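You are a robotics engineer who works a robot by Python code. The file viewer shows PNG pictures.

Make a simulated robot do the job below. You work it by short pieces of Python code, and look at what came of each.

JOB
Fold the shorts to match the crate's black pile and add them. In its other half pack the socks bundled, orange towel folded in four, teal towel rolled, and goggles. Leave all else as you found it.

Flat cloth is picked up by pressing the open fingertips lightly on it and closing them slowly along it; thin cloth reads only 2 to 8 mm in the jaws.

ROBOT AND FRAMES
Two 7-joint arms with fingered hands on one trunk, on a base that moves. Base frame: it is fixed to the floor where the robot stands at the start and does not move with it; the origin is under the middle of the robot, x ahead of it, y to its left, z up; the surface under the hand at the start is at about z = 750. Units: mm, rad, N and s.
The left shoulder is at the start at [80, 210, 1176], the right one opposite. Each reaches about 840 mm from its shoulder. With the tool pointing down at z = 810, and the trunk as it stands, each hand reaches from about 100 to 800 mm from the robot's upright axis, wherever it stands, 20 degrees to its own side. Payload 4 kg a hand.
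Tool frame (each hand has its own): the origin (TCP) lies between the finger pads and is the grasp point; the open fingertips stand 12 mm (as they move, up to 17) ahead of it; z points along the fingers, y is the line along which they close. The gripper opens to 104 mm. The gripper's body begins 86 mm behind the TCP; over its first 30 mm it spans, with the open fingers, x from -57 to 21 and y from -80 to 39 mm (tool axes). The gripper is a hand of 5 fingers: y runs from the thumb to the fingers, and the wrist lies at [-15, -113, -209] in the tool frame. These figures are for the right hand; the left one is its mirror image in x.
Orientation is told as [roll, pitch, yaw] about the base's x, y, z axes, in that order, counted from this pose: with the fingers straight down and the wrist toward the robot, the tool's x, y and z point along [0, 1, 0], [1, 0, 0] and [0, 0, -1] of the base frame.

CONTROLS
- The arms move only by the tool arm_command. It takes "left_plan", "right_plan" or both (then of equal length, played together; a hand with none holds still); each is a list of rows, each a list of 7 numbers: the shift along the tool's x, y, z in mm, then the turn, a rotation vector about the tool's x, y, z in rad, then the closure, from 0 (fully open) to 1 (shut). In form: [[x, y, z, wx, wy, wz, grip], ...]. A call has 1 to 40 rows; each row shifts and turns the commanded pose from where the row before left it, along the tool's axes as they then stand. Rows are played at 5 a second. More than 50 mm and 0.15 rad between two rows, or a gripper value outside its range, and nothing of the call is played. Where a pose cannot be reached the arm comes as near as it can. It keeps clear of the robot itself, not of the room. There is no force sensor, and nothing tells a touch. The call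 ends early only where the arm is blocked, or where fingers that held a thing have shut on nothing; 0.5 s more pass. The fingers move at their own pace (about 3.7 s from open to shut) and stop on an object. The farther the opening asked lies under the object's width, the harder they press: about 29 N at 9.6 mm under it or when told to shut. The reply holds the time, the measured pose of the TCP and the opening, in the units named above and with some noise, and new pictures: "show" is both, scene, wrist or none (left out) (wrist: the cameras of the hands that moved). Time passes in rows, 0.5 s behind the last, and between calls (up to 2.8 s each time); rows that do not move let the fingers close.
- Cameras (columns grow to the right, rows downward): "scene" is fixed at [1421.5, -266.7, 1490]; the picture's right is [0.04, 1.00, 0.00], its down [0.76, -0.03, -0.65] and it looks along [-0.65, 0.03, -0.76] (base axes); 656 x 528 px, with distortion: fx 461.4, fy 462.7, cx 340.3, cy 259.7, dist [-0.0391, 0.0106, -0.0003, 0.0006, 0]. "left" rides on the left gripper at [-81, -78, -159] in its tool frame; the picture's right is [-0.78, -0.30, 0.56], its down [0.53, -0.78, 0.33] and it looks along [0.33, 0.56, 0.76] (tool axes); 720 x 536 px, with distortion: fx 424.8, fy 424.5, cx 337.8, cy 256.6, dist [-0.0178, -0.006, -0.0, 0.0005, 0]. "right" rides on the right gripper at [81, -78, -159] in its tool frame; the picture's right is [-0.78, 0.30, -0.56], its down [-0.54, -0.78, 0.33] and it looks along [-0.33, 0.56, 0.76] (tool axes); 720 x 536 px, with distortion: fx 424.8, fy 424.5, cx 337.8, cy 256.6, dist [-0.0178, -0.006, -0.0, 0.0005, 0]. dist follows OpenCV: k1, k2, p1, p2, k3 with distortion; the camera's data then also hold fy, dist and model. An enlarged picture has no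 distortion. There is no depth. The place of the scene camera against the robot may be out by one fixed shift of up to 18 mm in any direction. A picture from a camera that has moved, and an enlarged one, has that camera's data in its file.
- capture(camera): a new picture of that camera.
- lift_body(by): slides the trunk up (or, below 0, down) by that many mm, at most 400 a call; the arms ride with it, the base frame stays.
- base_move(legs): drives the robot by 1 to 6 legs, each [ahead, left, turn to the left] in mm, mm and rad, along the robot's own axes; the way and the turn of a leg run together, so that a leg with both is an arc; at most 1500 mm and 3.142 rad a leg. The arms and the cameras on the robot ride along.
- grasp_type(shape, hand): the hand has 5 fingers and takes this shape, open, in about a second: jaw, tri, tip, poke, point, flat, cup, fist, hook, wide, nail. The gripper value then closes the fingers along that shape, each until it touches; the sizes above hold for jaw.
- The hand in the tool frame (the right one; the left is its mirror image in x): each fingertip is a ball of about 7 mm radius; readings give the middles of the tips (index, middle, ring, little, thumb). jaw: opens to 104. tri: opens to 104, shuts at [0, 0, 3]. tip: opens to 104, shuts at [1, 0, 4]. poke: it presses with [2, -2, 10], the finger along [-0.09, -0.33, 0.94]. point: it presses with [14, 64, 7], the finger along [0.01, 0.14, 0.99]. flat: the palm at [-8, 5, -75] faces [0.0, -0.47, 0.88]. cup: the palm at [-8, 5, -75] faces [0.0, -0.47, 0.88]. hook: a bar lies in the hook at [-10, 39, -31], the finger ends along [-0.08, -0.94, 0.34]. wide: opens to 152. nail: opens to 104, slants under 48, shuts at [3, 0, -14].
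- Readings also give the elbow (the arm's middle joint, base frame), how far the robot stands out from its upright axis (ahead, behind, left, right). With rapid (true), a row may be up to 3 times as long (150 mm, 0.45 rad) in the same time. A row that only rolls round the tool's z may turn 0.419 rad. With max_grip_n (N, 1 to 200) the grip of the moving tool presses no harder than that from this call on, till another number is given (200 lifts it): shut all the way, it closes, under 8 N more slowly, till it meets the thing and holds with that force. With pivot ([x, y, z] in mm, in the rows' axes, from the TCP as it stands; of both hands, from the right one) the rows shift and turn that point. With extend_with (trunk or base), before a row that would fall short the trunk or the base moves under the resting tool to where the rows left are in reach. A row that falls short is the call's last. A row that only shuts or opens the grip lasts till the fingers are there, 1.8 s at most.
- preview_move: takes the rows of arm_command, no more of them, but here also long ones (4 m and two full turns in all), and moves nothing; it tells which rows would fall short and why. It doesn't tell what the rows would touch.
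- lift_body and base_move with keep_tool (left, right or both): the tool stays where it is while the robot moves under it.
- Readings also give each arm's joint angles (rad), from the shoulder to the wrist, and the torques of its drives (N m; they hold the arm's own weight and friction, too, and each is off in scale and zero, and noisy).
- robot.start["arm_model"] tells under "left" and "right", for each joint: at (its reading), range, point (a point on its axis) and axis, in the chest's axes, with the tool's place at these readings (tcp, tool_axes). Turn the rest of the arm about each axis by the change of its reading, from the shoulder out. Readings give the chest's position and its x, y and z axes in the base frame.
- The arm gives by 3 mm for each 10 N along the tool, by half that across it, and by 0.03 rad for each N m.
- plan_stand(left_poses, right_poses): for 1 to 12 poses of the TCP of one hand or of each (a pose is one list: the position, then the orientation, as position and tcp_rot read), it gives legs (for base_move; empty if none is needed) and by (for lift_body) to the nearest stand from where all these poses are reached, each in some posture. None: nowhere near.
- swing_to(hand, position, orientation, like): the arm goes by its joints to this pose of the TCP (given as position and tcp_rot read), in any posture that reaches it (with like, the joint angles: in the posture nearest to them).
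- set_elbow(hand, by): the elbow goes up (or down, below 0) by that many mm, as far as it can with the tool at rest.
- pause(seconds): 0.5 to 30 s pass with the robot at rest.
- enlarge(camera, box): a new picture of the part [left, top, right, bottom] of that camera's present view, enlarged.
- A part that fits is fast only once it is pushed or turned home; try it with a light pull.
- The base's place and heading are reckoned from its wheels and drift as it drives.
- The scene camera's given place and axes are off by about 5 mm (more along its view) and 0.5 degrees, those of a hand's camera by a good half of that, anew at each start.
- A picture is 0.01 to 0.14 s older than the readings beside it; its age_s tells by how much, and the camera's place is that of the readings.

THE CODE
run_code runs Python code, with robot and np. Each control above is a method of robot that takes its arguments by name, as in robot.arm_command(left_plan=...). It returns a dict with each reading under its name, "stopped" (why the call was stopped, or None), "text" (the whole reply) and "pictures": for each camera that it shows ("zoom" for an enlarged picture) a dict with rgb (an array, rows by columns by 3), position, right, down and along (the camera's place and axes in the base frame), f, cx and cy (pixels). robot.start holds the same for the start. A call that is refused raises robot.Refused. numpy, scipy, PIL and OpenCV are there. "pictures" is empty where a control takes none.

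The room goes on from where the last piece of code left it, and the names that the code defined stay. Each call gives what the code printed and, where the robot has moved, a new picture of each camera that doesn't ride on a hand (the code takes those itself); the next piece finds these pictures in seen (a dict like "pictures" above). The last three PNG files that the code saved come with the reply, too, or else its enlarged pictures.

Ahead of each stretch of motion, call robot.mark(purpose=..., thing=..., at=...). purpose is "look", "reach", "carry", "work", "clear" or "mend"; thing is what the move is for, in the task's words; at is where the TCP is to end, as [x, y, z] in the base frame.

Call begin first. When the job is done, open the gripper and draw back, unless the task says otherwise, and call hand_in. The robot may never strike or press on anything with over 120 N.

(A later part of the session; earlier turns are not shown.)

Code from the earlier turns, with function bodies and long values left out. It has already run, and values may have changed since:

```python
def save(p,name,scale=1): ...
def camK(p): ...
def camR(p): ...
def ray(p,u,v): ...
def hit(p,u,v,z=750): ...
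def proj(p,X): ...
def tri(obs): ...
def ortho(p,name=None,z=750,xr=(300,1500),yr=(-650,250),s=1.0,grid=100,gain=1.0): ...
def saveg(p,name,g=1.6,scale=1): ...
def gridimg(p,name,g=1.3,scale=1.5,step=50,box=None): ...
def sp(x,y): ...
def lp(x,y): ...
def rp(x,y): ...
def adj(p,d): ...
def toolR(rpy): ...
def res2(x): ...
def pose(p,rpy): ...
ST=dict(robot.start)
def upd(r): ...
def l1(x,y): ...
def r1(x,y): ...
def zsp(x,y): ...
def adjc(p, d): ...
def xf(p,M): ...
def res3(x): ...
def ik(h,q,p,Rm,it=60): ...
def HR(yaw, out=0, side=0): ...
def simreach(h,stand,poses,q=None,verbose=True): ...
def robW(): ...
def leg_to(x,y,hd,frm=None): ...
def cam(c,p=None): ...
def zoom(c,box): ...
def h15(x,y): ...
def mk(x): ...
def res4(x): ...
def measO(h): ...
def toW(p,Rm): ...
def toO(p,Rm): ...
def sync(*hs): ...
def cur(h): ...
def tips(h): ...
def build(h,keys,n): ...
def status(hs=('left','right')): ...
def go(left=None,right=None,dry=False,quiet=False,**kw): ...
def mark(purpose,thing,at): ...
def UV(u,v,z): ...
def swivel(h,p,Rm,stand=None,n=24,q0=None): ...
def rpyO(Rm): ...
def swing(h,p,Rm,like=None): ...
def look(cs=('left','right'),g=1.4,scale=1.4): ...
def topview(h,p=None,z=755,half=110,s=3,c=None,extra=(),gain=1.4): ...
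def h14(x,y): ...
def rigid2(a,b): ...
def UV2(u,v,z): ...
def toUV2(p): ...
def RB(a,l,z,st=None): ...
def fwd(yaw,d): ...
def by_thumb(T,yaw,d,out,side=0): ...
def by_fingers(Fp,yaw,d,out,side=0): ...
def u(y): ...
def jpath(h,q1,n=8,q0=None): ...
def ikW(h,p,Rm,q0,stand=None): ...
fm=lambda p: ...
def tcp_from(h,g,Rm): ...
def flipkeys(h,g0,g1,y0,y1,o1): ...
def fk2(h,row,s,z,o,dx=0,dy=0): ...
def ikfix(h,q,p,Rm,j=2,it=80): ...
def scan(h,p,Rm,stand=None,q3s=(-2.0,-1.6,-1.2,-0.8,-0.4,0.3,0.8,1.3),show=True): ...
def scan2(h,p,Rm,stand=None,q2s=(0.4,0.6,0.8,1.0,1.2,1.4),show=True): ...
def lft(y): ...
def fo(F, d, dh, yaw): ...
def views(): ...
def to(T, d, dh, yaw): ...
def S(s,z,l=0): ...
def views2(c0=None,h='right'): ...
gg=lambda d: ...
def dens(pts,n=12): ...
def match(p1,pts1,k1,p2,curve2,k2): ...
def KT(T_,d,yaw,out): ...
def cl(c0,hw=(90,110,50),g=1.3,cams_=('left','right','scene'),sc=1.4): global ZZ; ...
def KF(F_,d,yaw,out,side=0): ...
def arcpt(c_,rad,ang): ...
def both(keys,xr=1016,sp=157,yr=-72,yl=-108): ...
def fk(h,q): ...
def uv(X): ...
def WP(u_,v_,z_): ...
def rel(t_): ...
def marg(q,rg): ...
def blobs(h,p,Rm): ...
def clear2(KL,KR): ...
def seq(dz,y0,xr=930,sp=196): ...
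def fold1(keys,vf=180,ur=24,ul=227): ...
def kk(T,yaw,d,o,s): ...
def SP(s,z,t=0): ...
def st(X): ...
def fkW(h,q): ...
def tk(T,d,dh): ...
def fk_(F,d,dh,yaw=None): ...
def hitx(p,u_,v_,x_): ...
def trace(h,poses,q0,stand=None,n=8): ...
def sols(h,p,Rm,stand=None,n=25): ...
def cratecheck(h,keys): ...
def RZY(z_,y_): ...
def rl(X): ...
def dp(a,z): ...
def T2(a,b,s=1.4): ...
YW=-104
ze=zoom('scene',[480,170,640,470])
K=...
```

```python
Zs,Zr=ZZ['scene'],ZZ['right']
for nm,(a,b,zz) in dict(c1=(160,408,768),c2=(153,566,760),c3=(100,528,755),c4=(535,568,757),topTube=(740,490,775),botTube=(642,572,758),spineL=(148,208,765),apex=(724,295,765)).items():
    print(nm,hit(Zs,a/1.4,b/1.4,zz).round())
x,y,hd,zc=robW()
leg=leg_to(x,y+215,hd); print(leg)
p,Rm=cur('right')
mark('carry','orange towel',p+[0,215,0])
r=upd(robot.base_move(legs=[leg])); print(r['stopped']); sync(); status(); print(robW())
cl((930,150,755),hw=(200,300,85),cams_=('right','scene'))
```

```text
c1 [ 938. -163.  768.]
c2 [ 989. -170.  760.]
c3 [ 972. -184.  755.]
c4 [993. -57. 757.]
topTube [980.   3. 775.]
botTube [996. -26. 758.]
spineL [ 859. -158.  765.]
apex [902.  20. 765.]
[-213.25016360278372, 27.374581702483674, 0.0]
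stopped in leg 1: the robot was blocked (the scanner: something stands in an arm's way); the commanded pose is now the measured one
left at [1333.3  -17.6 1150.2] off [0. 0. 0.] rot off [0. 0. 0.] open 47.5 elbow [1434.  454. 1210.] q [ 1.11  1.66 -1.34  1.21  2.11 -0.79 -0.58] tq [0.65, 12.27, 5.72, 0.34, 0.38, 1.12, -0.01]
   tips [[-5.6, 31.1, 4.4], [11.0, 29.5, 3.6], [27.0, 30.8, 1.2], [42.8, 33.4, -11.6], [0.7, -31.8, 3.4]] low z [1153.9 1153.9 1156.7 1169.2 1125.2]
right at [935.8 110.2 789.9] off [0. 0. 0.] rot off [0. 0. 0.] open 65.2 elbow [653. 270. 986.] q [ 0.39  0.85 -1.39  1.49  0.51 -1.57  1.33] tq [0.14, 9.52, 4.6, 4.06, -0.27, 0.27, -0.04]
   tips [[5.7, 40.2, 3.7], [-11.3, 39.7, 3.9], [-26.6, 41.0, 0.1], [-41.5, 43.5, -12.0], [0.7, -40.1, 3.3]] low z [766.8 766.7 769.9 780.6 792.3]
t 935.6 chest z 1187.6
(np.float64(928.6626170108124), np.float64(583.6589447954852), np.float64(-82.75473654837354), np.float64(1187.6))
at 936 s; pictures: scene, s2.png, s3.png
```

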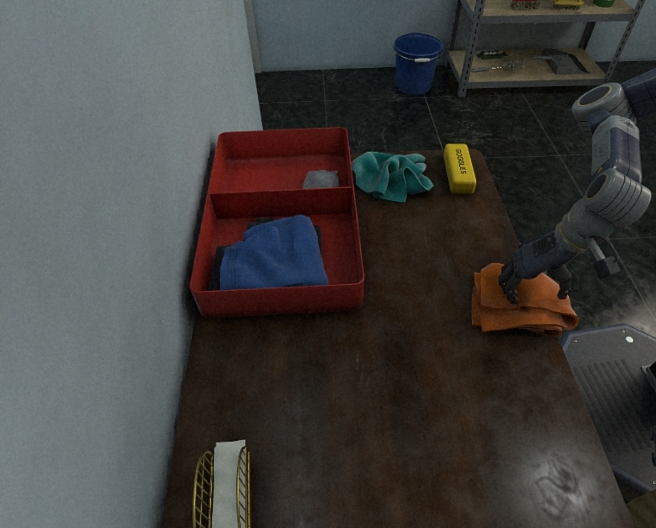

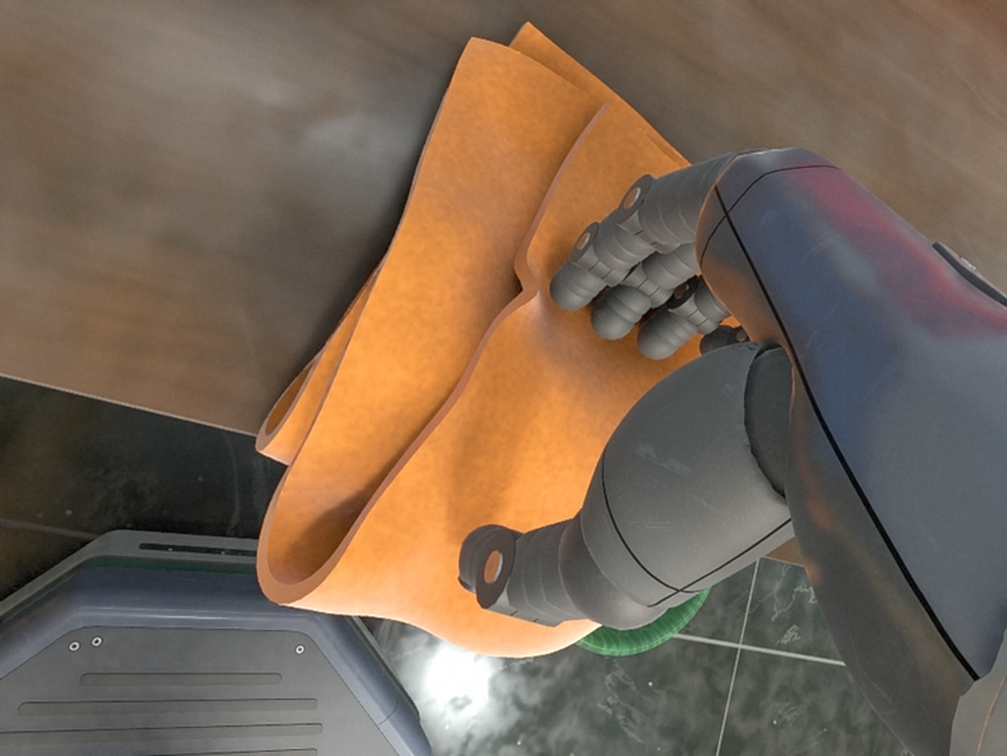

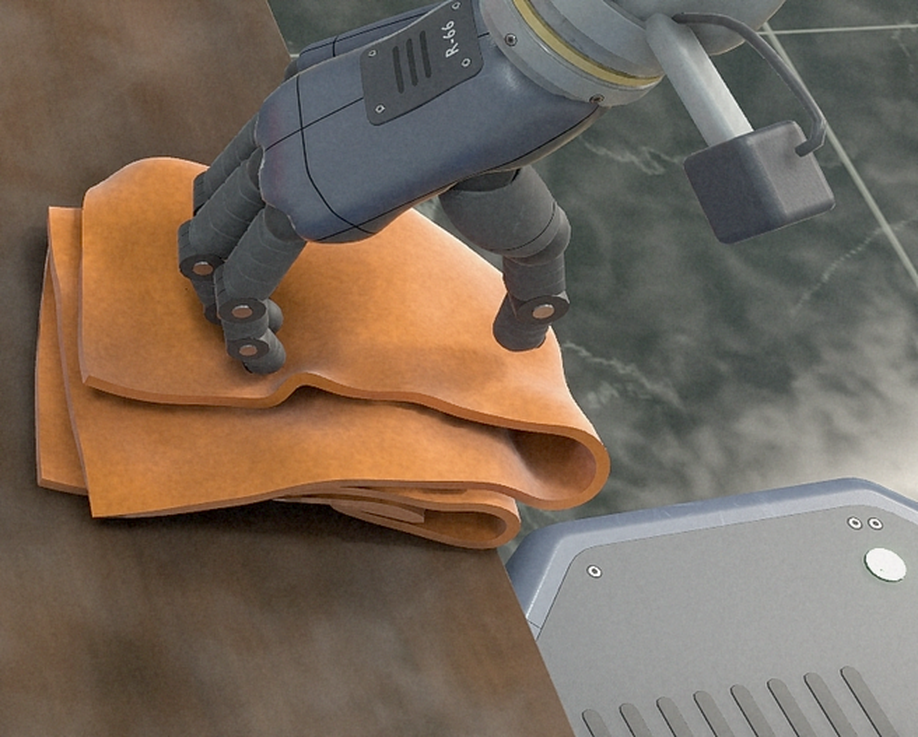

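```python
t=tips('right'); print(t.round())
F0=np.array([928,74.5,769.5])
K=[(1,*fo(F0,80,26,-102)),(10,*fo(np.array([926,124,769.5]),80,24,-88))]
print(cur('right')[0],K[0][1])
go(right=K,dry=True)
go(right=K)
cl((930,170,745),hw=(200,300,85),cams_=('right','scene'))
```

```text
[[934.  73. 774.]
 [917.  77. 774.]
 [902.  78. 777.]
 [886.  75. 788.]
 [945. 148. 799.]]
[935.76910106 110.18688872 789.9       ] [935.59471481 110.23032395 786.28285606]
right max step 10.4 rot 0.027
every row is in reach
right fingertips at the last pose, as now bent (base frame): [[952.0, 130.0, 769.0], [935.0, 129.0, 769.0], [919.0, 126.0, 772.0], [904.0, 120.0, 783.0], [940.0, 207.0, 794.0]]
right model: max err 0.3 lowest elbow [625. 296. 976.] last elbow [625. 296. 976.] q [ 0.56  0.78 -1.55  1.69  0.48 -1.53  1.17]
right at [924.6 159.9 786.7] off [-0.2 -1.1  1.4] rot off [-0.7  0.2  0.2] open 65.5 elbow [623. 296. 976.] q [ 0.56  0.78 -1.56  1.7   0.46 -1.54  1.18] tq [-0.22, 6.27, 3.04, 3.59, 0.13, 0.07, -0.04]
   tips [[6.0, 38.6, 3.5], [-11.3, 39.7, 3.9], [-27.1, 39.9, -0.3], [-41.5, 43.5, -12.0], [0.7, -40.1, 3.3]] low z [765.2 764.5 768.6 778.8 788.1]
t 938.2 chest z 1188.4
at 939 s; pictures: scene, s2.png, s3.png
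```

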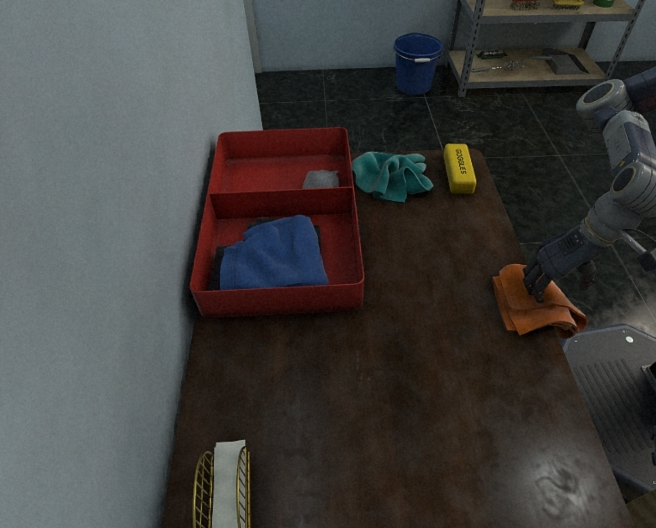

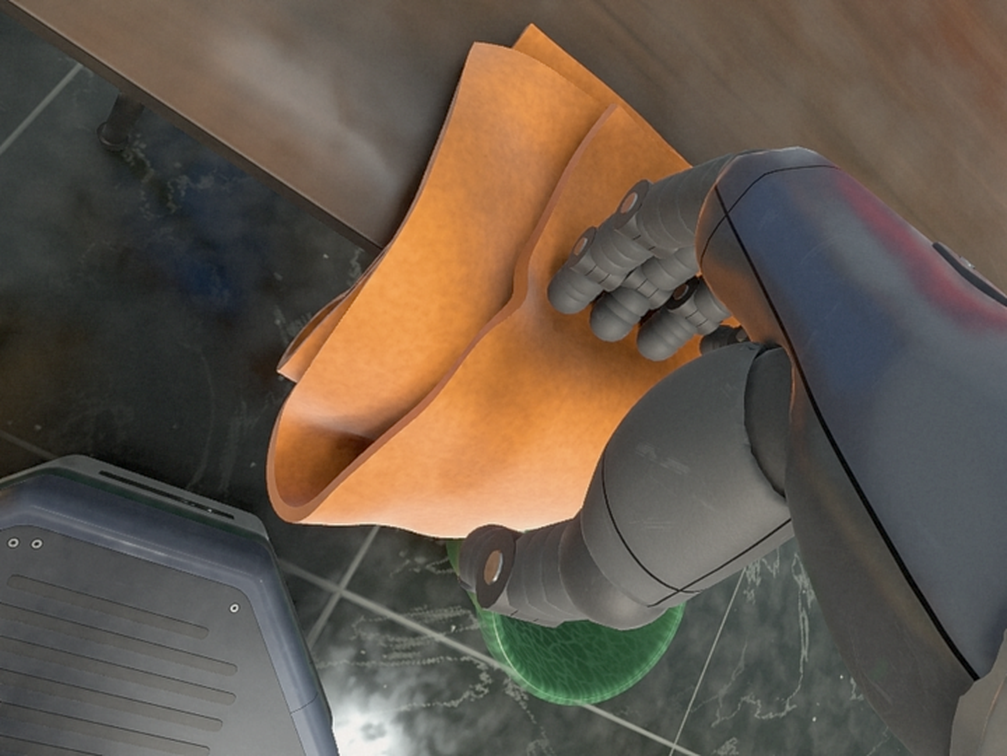

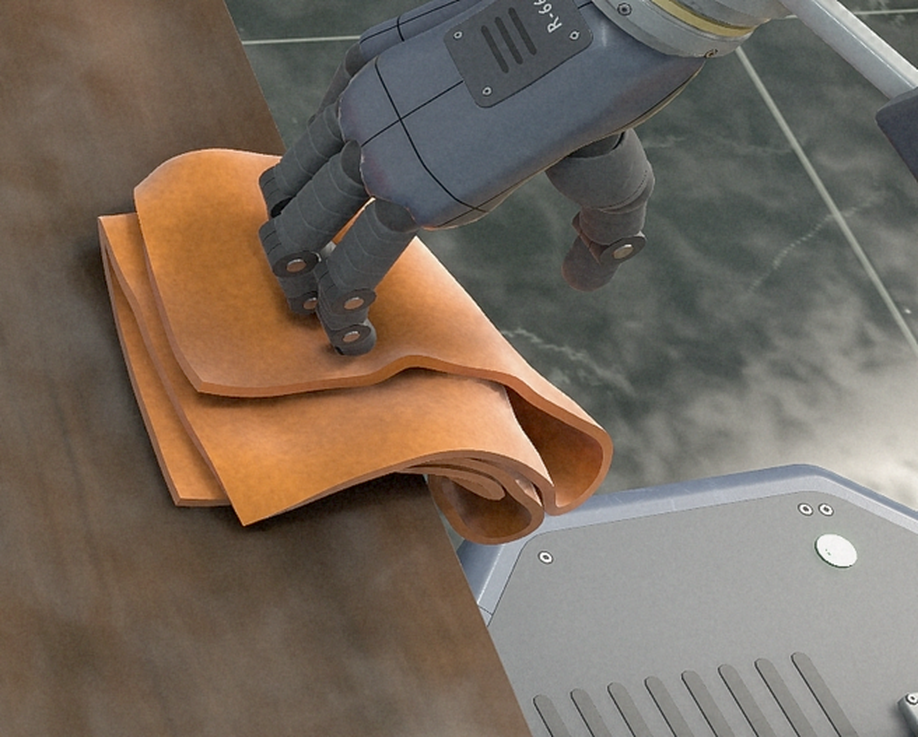

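```python
z=zoom('scene',[535,300,595,350]); saveg(z,'s1.png',1.9,1.4)
print(np.ravel(proj(z,np.array([975,141,750.])))*1.4)
```

```text
[280.28565863 358.39112213]
at 939 s; pictures: s1.png
```

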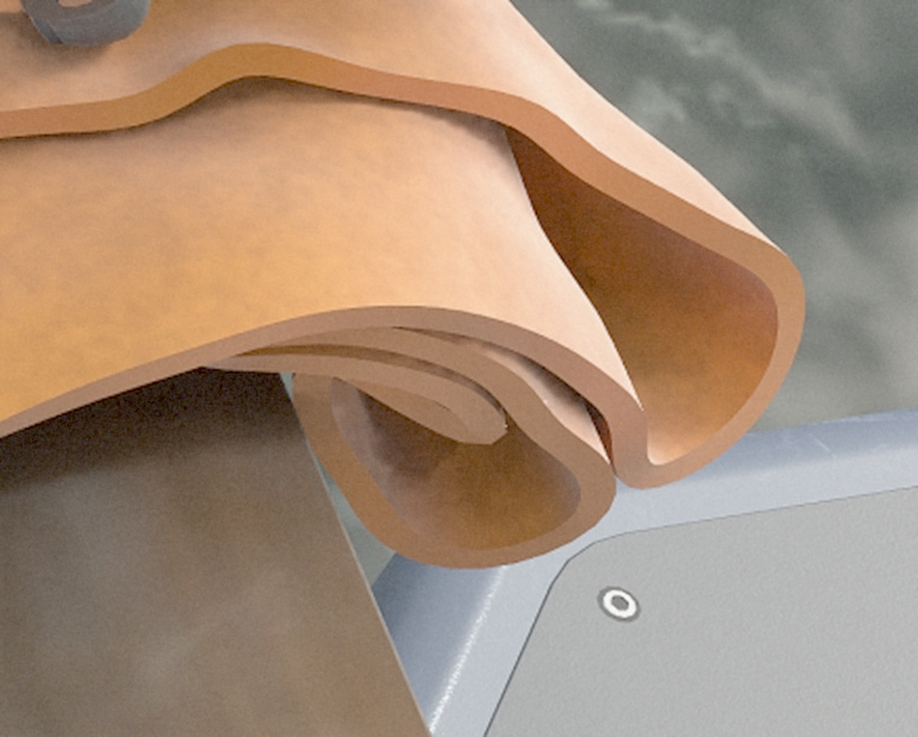

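```python
K=[(4,*fo(np.array([925,130,769.5]),80,24,-77))]
go(right=K,dry=True)
go(right=K)
z=zoom('scene',[490,255,610,355]); saveg(z,'s1.png',1.9,1.4)
saveg(cam('right'),'s2.png',1.5,1.3)
```

```text
right max step 2.4 rot 0.048
every row is in reach
right fingertips at the last pose, as now bent (base frame): [[950.0, 139.0, 769.0], [934.0, 133.0, 768.0], [919.0, 128.0, 772.0], [906.0, 118.0, 783.0], [925.0, 211.0, 794.0]]
right model: max err 0.2 lowest elbow [620. 298. 978.] last elbow [608. 300. 983.] q [ 0.63  0.81 -1.62  1.72  0.53 -1.45  0.99]
right at [917.2 164.  786.4] off [ 0.5 -2.   1.1] rot off [-0.9  0.  -0.2] open 66.0 elbow [607. 301. 981.] q [ 0.63  0.8  -1.61  1.74  0.5  -1.46  1.  ] tq [0.31, 6.45, 2.67, 3.57, 0.14, -0.15, -0.01]
   tips [[5.9, 40.7, 4.0], [-11.3, 39.7, 3.9], [-28.5, 39.8, 0.3], [-41.5, 43.5, -12.0], [0.7, -40.1, 3.3]] low z [763.9 764.4 767.8 778.6 787.7]
t 939.9 chest z 1188.4
at 940 s; pictures: scene, s1.png, s2.png
```

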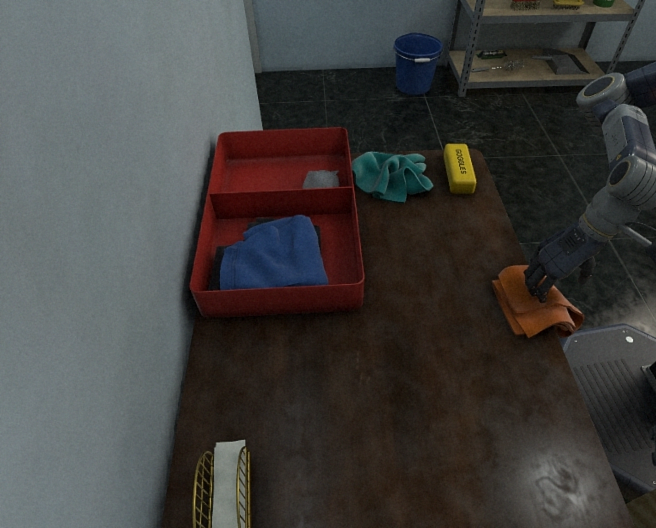

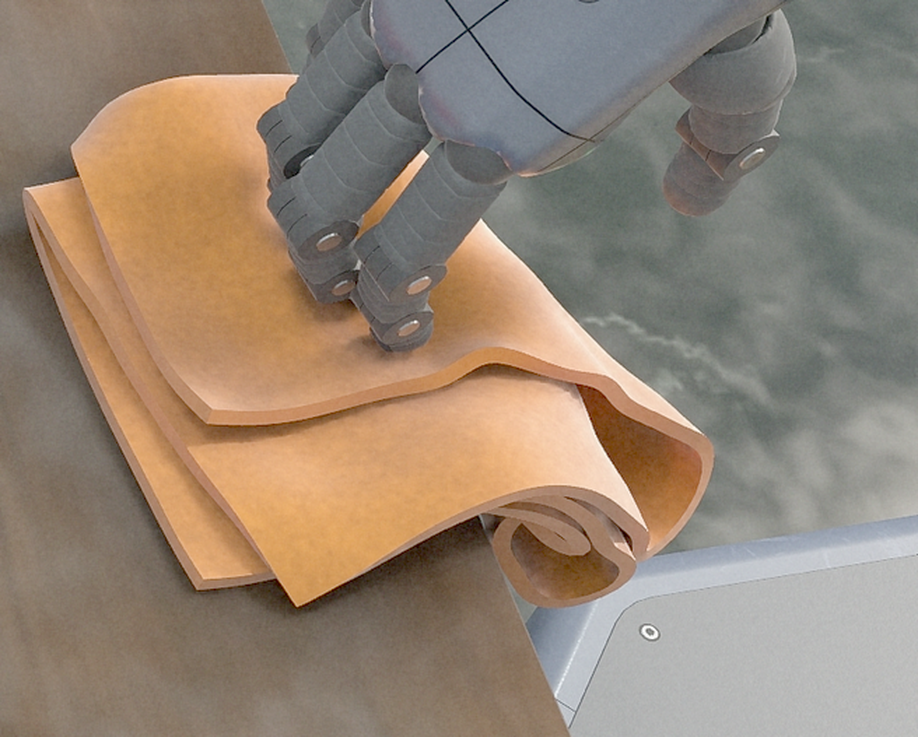

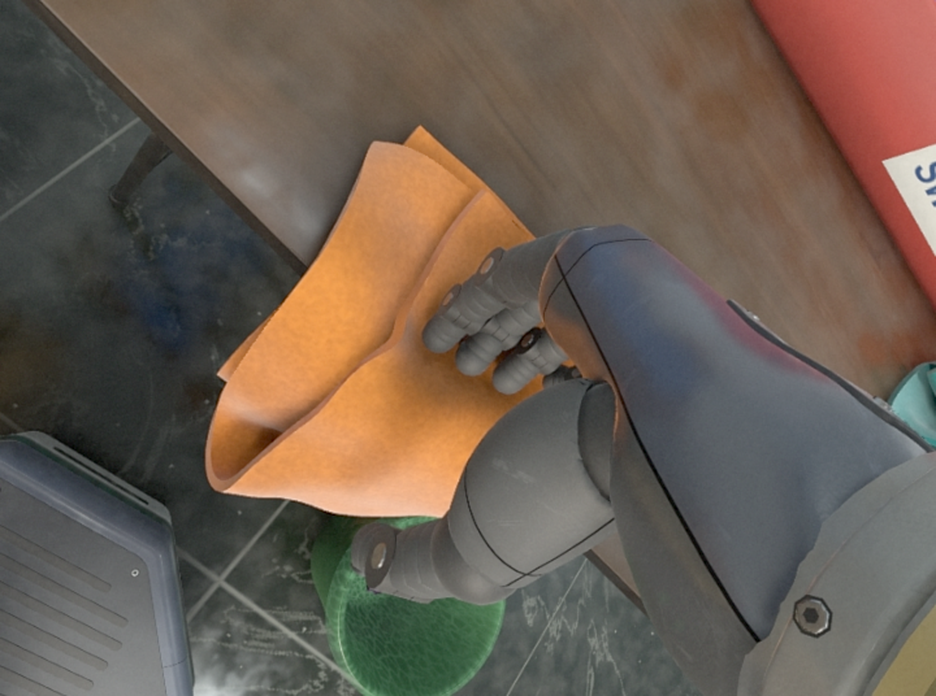

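```python
K=[(9,*fo(np.array([925,86,769.]),80,24,-88))]
go(right=K,dry=True)
go(right=K)
z=zoom('scene',[470,250,610,355]); saveg(z,'s1.png',1.9,1.4); Zs=z
Zr=cam('right'); saveg(Zr,'s2.png',1.5,1.4)
```

```text
right max step 4.8 rot 0.021
every row is in reach
right fingertips at the last pose, as now bent (base frame): [[952.0, 92.0, 768.0], [935.0, 92.0, 768.0], [918.0, 89.0, 771.0], [904.0, 82.0, 783.0], [941.0, 169.0, 793.0]]
right model: max err 0.2 lowest elbow [611. 299. 982.] last elbow [631. 283. 986.] q [ 0.5   0.83 -1.48  1.56  0.53 -1.48  1.1 ]
right at [923.8 123.3 786.2] off [0.1 0.3 1.4] rot off [-0.4  0.1  0.3] open 65.5 elbow [628. 281. 986.] q [ 0.5   0.84 -1.48  1.58  0.53 -1.48  1.11] tq [0.46, 7.79, 3.6, 2.96, -0.31, 0.21, 0.03]
   tips [[6.5, 40.3, 4.3], [-11.3, 39.7, 3.9], [-26.8, 41.5, 0.9], [-41.5, 43.5, -12.0], [0.7, -40.1, 3.3]] low z [763.2 763.8 766.2 778.  787.8]
t 942.3 chest z 1186.7
at 942 s; pictures: scene, s1.png, s2.png
```

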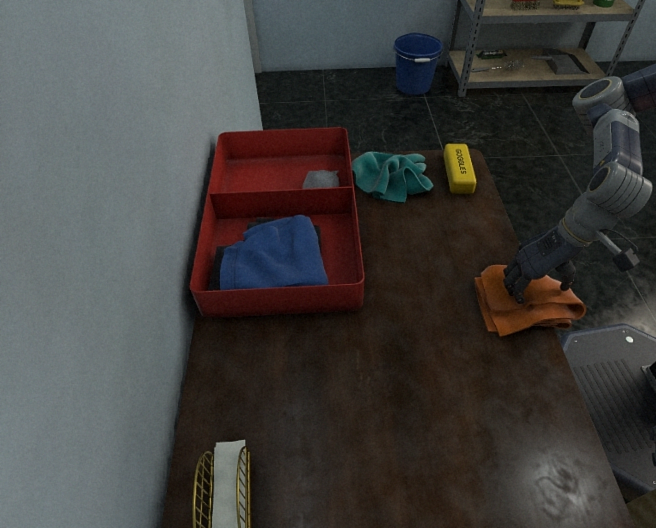

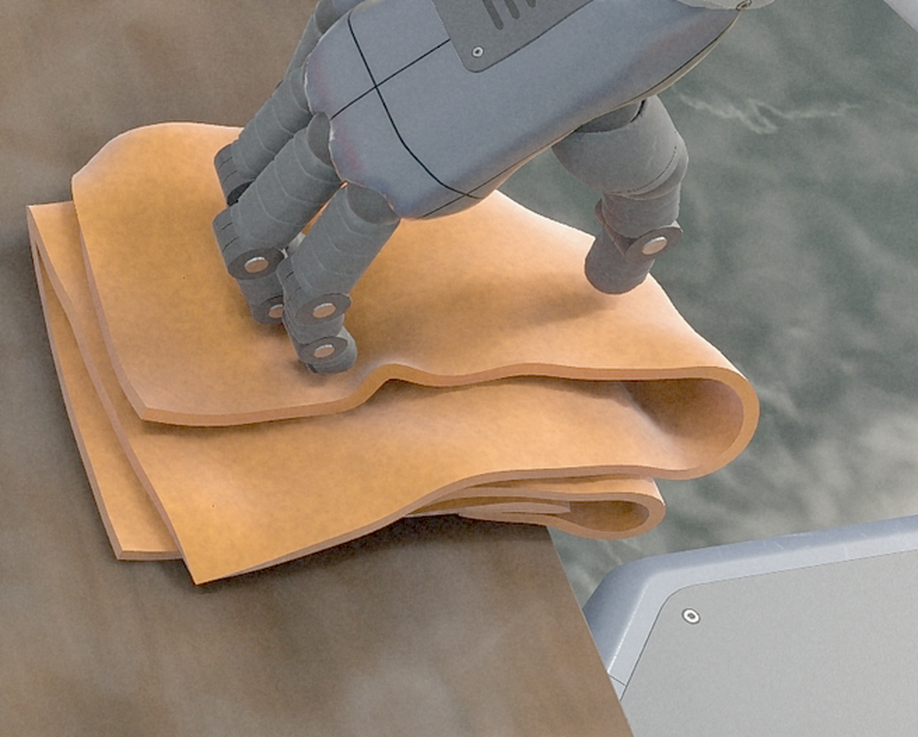

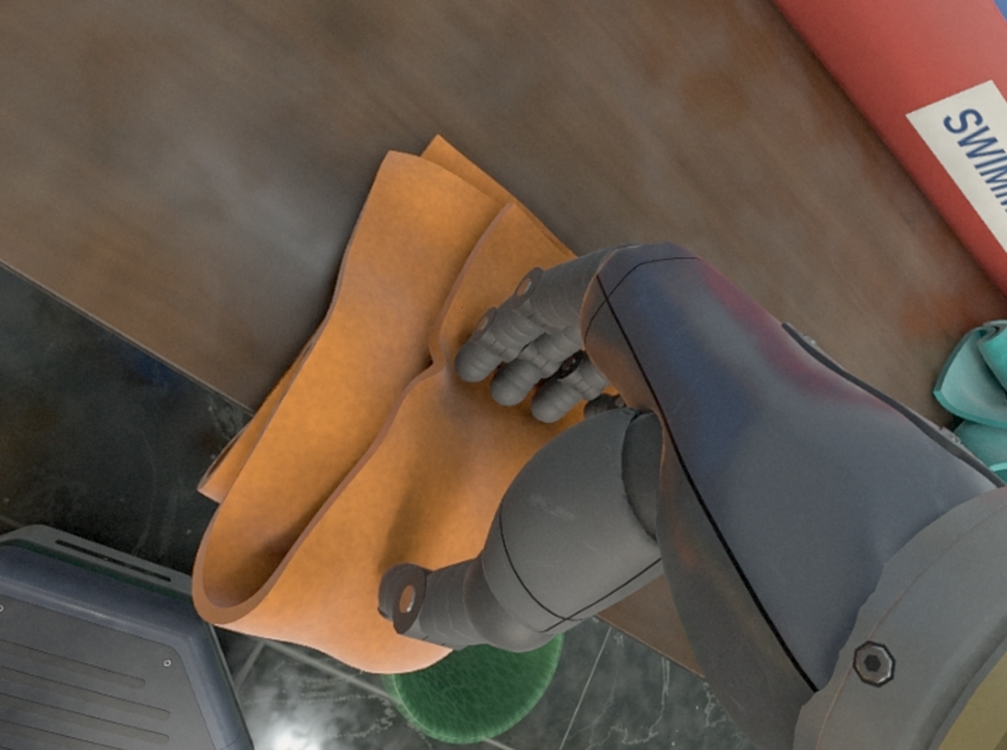

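```python
print('botTube',T2((665,512),(198,490)))
print('topTube',T2((758,415),(212,622)))
print('c2',T2((195,582),(388,152)),'c3',T2((118,557),(437,135)),'c1',T2((142,412),(510,203)))
print('edge wrist',[hit(Zr,a/1.4,b/1.4,750).round() for a,b in [(0,260),(245,410),(600,617),(700,675)]])
print('edge scene',[hit(Zs,a/1.4,b/1.4,750).round() for a,b in [(548,528),(632,735)]])
for zz in (735,745,755): print('apex',zz,hit(Zr,395/1.4,674/1.4,zz).round(),'mid',hit(Zr,300/1.4,645/1.4,zz).round())
```

```text
botTube (array([985., 169., 762.]), array([0.4, 0.4]))
topTube (array([964., 196., 778.]), array([0.5, 0.5]))
c2 (array([998.,  33., 754.]), array([1.3, 1.3])) c3 (array([988.,  14., 754.]), array([0.3, 0.3])) c1 (array([952.,  26., 771.]), array([1.2, 1.2]))
edge wrist [array([1068.,  142.,  750.]), array([987., 141., 750.]), array([816., 137., 750.]), array([748., 136., 750.])]
edge scene [array([981., 140., 750.]), array([1047.,  141.,  750.])]
apex 735 [883. 195. 735.] mid [922. 200. 735.]
apex 745 [888. 193. 745.] mid [926. 198. 745.]
apex 755 [894. 191. 755.] mid [930. 196. 755.]
at 942 s; pictures: none, as the robot has not moved
```

```python
YW=-88
def fk_(F,d,out): return by_fingers(np.array(F,float),YW,d,out)
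K=[(3,*fk_((925,90,795),80,-15)),(11,*fk_((930,158,803),84,22)),(16,*fk_((932,160,782),86,44)),(22,*fk_((933,116,782),82,48))]
for k in K: print(k[0],k[1].round(),round(k[3],2),(k[1]+k[2]@np.array([0,-(14+104*(1-k[3]))/2,3])).round(1))
go(right=K,dry=True)
```

```text
3 [924. 128. 809.] 0.37 [922.3 167.  816.7]
11 [929. 198. 791.] 0.33 [927.3 236.2 772.5]
16 [931. 194. 755.] 0.31 [929.8 222.5 723. ]
22 [932. 146. 754.] 0.35 [931.1 171.6 721.7]
right max step 12.8 rot 0.081
every row is in reach
right fingertips at the last pose, as now bent (base frame): [[959.0, 124.0, 780.0], [942.0, 123.0, 780.0], [926.0, 124.0, 784.0], [910.0, 130.0, 793.0], [949.0, 178.0, 721.0]]
right model: max err 0.2 lowest elbow [643. 336. 939.] last elbow [644. 328. 944.] q [ 0.56  0.58 -2.32  1.42 -0.96 -1.63  2.1 ]
at 942 s; pictures: scene
```

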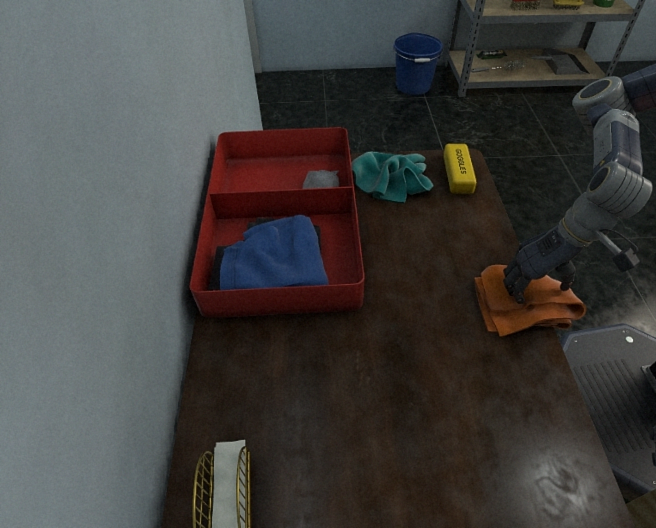

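```python
K=[(3,*fk_((925,90,797),82,-15)),(11,*fk_((930,154,812),90,22)),(16,*fk_((932,150,797),98,46)),(22,*fk_((933,110,795),94,49))]
for k in K: print(k[0],k[1].round(),round(k[3],2),(k[1]+k[2]@np.array([0,-(14+104*(1-k[3]))/2,3])).round(1))
mark('reach','orange towel',[932,150,756])
go(right=K)
cl((935,165,755),hw=(200,260,70),cams_=('right','scene'))
```

```text
3 [924. 129. 811.] 0.35 [922.2 168.9 819.2]
11 [928. 197. 799.] 0.27 [927.1 237.8 779.2]
16 [931. 187. 765.] 0.19 [929.6 218.8 727.2]
22 [932. 144. 762.] 0.23 [930.8 172.4 724.7]
right at [931.7 143.6 761.8] off [-0.1 -0.2 -0.4] rot off [0.  0.2 0.1] open 79.2 elbow [644. 320. 948.] q [ 0.53  0.6  -2.32  1.43 -0.95 -1.66  2.1 ] tq [0.61, 5.67, 2.86, 6.16, -0.82, -1.08, -0.01]
   tips [[6.5, 47.6, 3.4], [-11.0, 46.4, 4.1], [-27.8, 47.7, 1.5], [-41.9, 49.3, -14.9], [-0.6, -48.3, 3.3]] low z [788.5 787.2 789.9 801.9 716.2]
t 947.2 chest z 1187.9
at 947 s; pictures: scene, s2.png, s3.png
```

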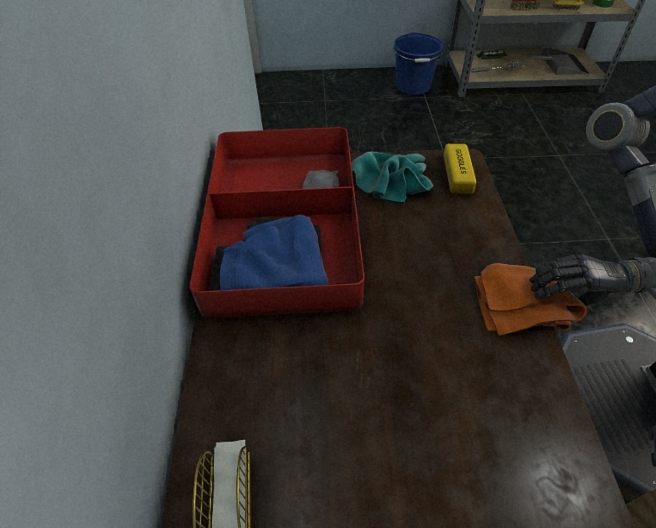

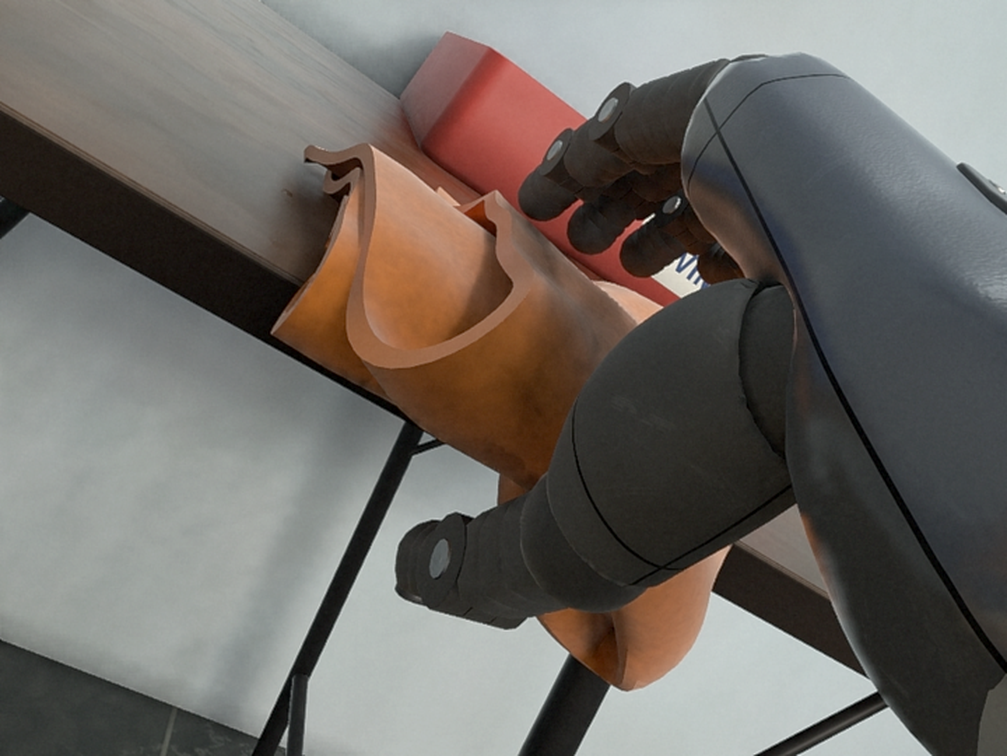

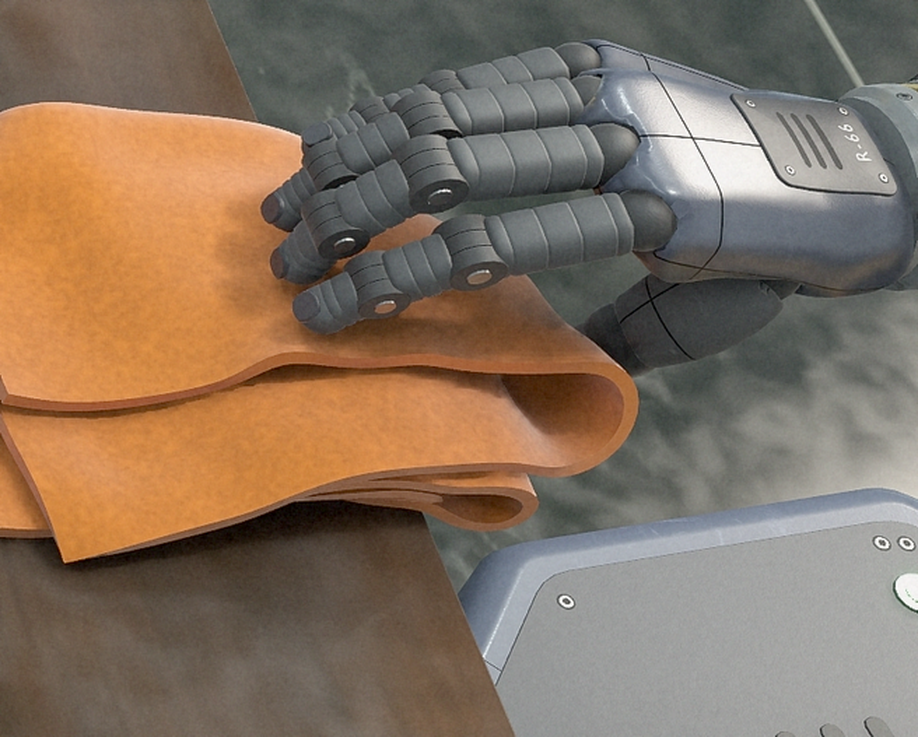

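```python
def tk_(T,d,out): return by_thumb(np.array(T,float),YW,d,out)
K=[(5,*tk_((931,152,729),76,50)),(9,*tk_((931,151,740),54,50)),(12,*tk_((931,151,749),37,50)),(15,*tk_((931,151,754),22,50))]
K.append((19,K[-1][1]+[0,0,1],K[-1][2],1.0))
for k in K: print(k[0],k[1].round(),round(k[3],2),(k[1]+k[2]@np.array([0,(14+104*(1-k[3]))/2,3])).round(1))
go(right=K,dry=True)
go(right=K,max_grip_n=14)
cl((935,155,755),hw=(200,220,70),cams_=('right','scene'))
```

```text
5 [932. 130. 760.] 0.4 [932.7 103.2 787.2]
9 [932. 136. 763.] 0.62 [932.2 116.3 781.4]
12 [931. 141. 765.] 0.78 [931.8 127.2 777.3]
15 [931. 146. 764.] 0.92 [931.5 136.9 770.9]
19 [931. 146. 765.] 1.0 [931.4 139.4 768.8]
right max step 4.8 rot 0.003
every row is in reach
right fingertips at the last pose, as now bent (base frame): [[958.0, 120.0, 798.0], [941.0, 119.0, 798.0], [924.0, 119.0, 801.0], [909.0, 130.0, 812.0], [948.0, 181.0, 726.0]]
right model: max err 0.2 lowest elbow [646. 321. 948.] last elbow [646. 321. 949.] q [ 0.54  0.6  -2.33  1.43 -0.96 -1.67  2.11]
right at [930.8 146.5 764.9] off [-0.3  0.2 -0.5] rot off [-0.  -0.1  0.1] open 20.4 elbow [644. 322. 948.] q [ 0.54  0.6  -2.33  1.43 -0.96 -1.68  2.11] tq [0.08, 5.26, 3.04, 5.0, -0.48, -0.58, 0.02]
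   tips [[6.4, 18.0, 3.9], [-11.7, 17.9, 3.5], [-28.4, 14.7, 1.0], [-43.7, 14.8, -11.8], [1.6, -9.5, 1.4]] low z [769.2 769.3 768.5 776.7 749.7]
t 952.2 chest z 1187.9
at 952 s; pictures: scene, s2.png, s3.png
```

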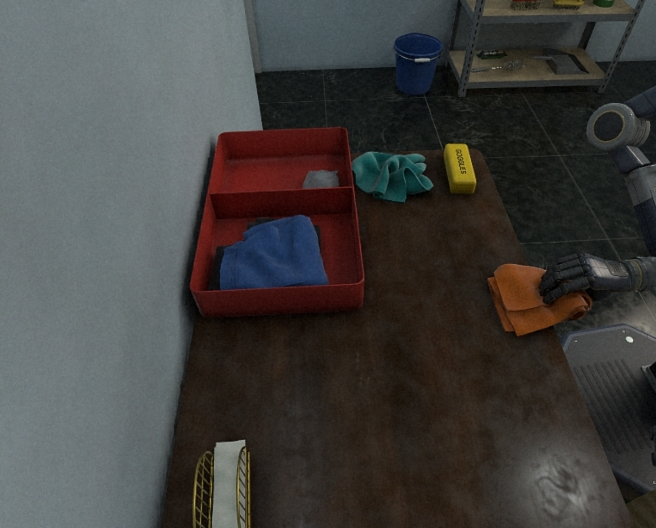

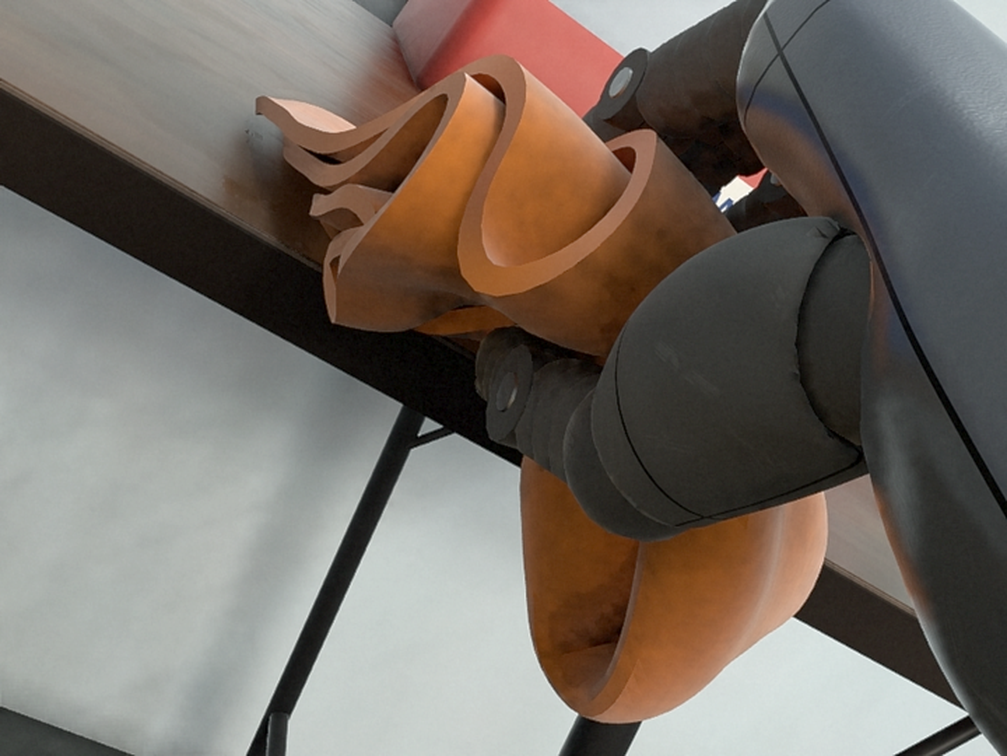

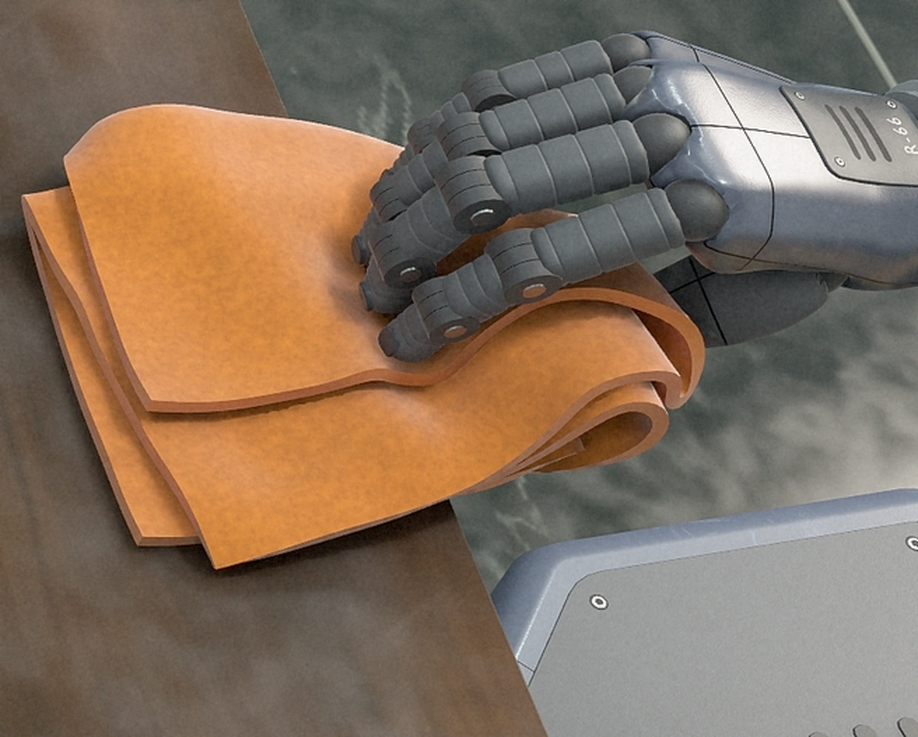

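```python
p,Rm=cur('right')
K=[(4,p+[0,-2,26],HR(YW,50),1.0),(12,p+[0,-50,135],HR(YW,45),1.0)]
go(right=K,dry=True)
mark('carry','orange towel',[605,-400,790])
go(right=K)
cl((935,100,850),hw=(200,330,90),cams_=('right','scene'))
```

```text
right max step 20.1 rot 0.011
every row is in reach
right fingertips at the last pose, as now bent (base frame): [[959.0, 88.0, 910.0], [942.0, 87.0, 910.0], [924.0, 90.0, 910.0], [909.0, 98.0, 919.0], [952.0, 109.0, 892.0]]
right model: max err 0.2 lowest elbow [644. 320. 950.] last elbow [611. 285. 995.] q [ 0.6   0.84 -2.07  1.87 -0.7  -1.6   1.72]
right at [930.2  96.7 899.4] off [-0.9  0.4 -1. ] rot off [-0.1 -0.1  0.1] open 19.0 elbow [609. 285. 992.] q [ 0.6   0.83 -2.07  1.88 -0.72 -1.61  1.71] tq [0.5, 7.61, 4.53, 6.26, -1.06, -0.17, 0.04]
   tips [[6.4, 18.0, 3.9], [-11.2, 17.2, 3.0], [-27.3, 14.2, 0.5], [-43.2, 14.0, -12.5], [1.6, -9.5, 1.4]] low z [902.4 902.4 902.1 911.1 884.7]
t 955.6 chest z 1187.1
at 956 s; pictures: scene, s2.png, s3.png
```

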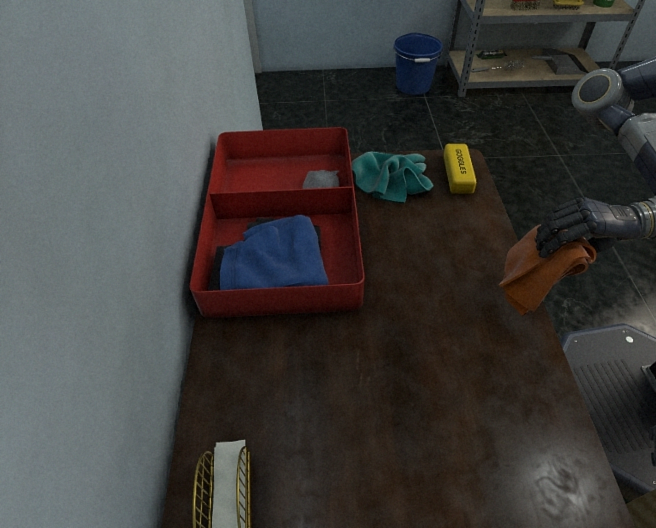

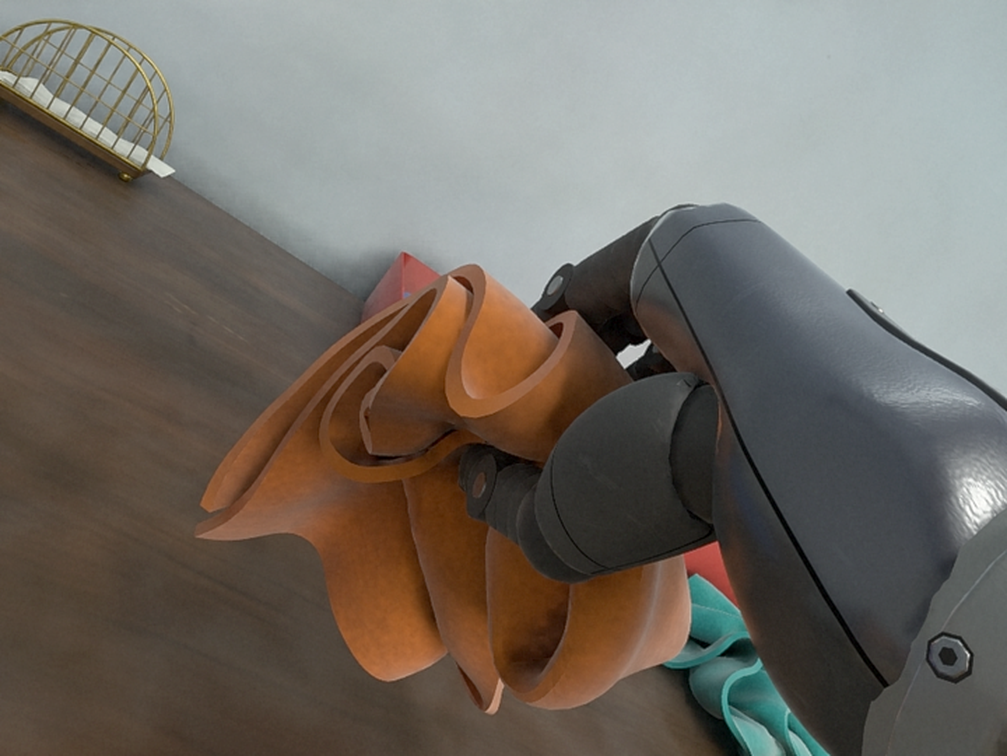

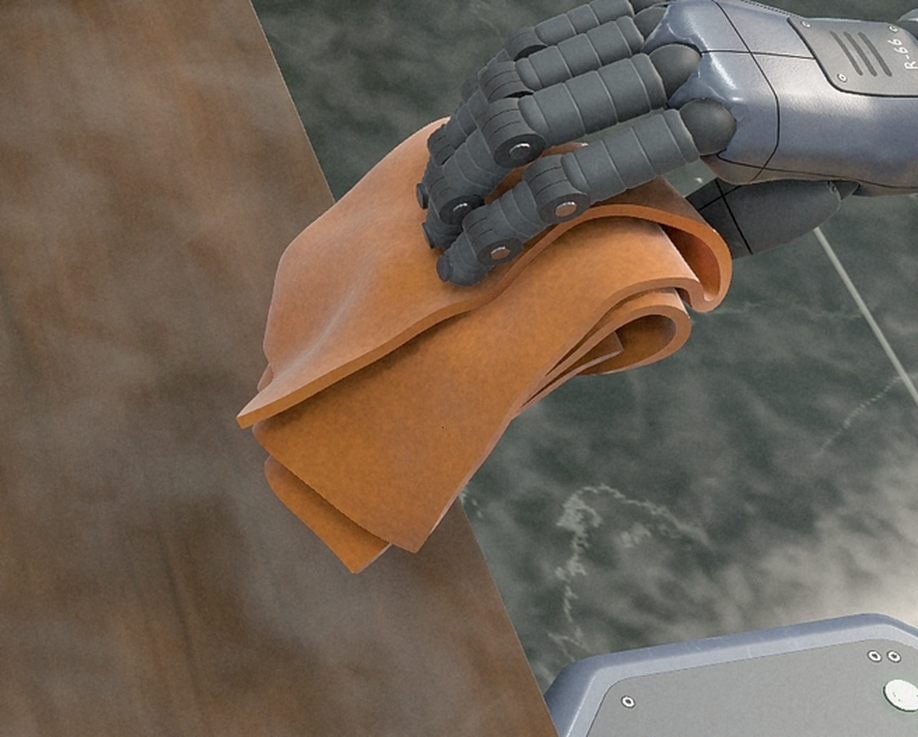

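```python
z1=zoom('right',[180,190,380,340]); saveg(z1,'s1.png',2.0,1.5)
z2=zoom('right',[200,300,440,480]); saveg(z2,'s2.png',2.0,1.5)
z3=zoom('scene',[545,240,605,290]); saveg(z3,'s3.png',2.0,1.4)
```

```text
at 956 s; pictures: s1.png, s2.png, s3.png
```

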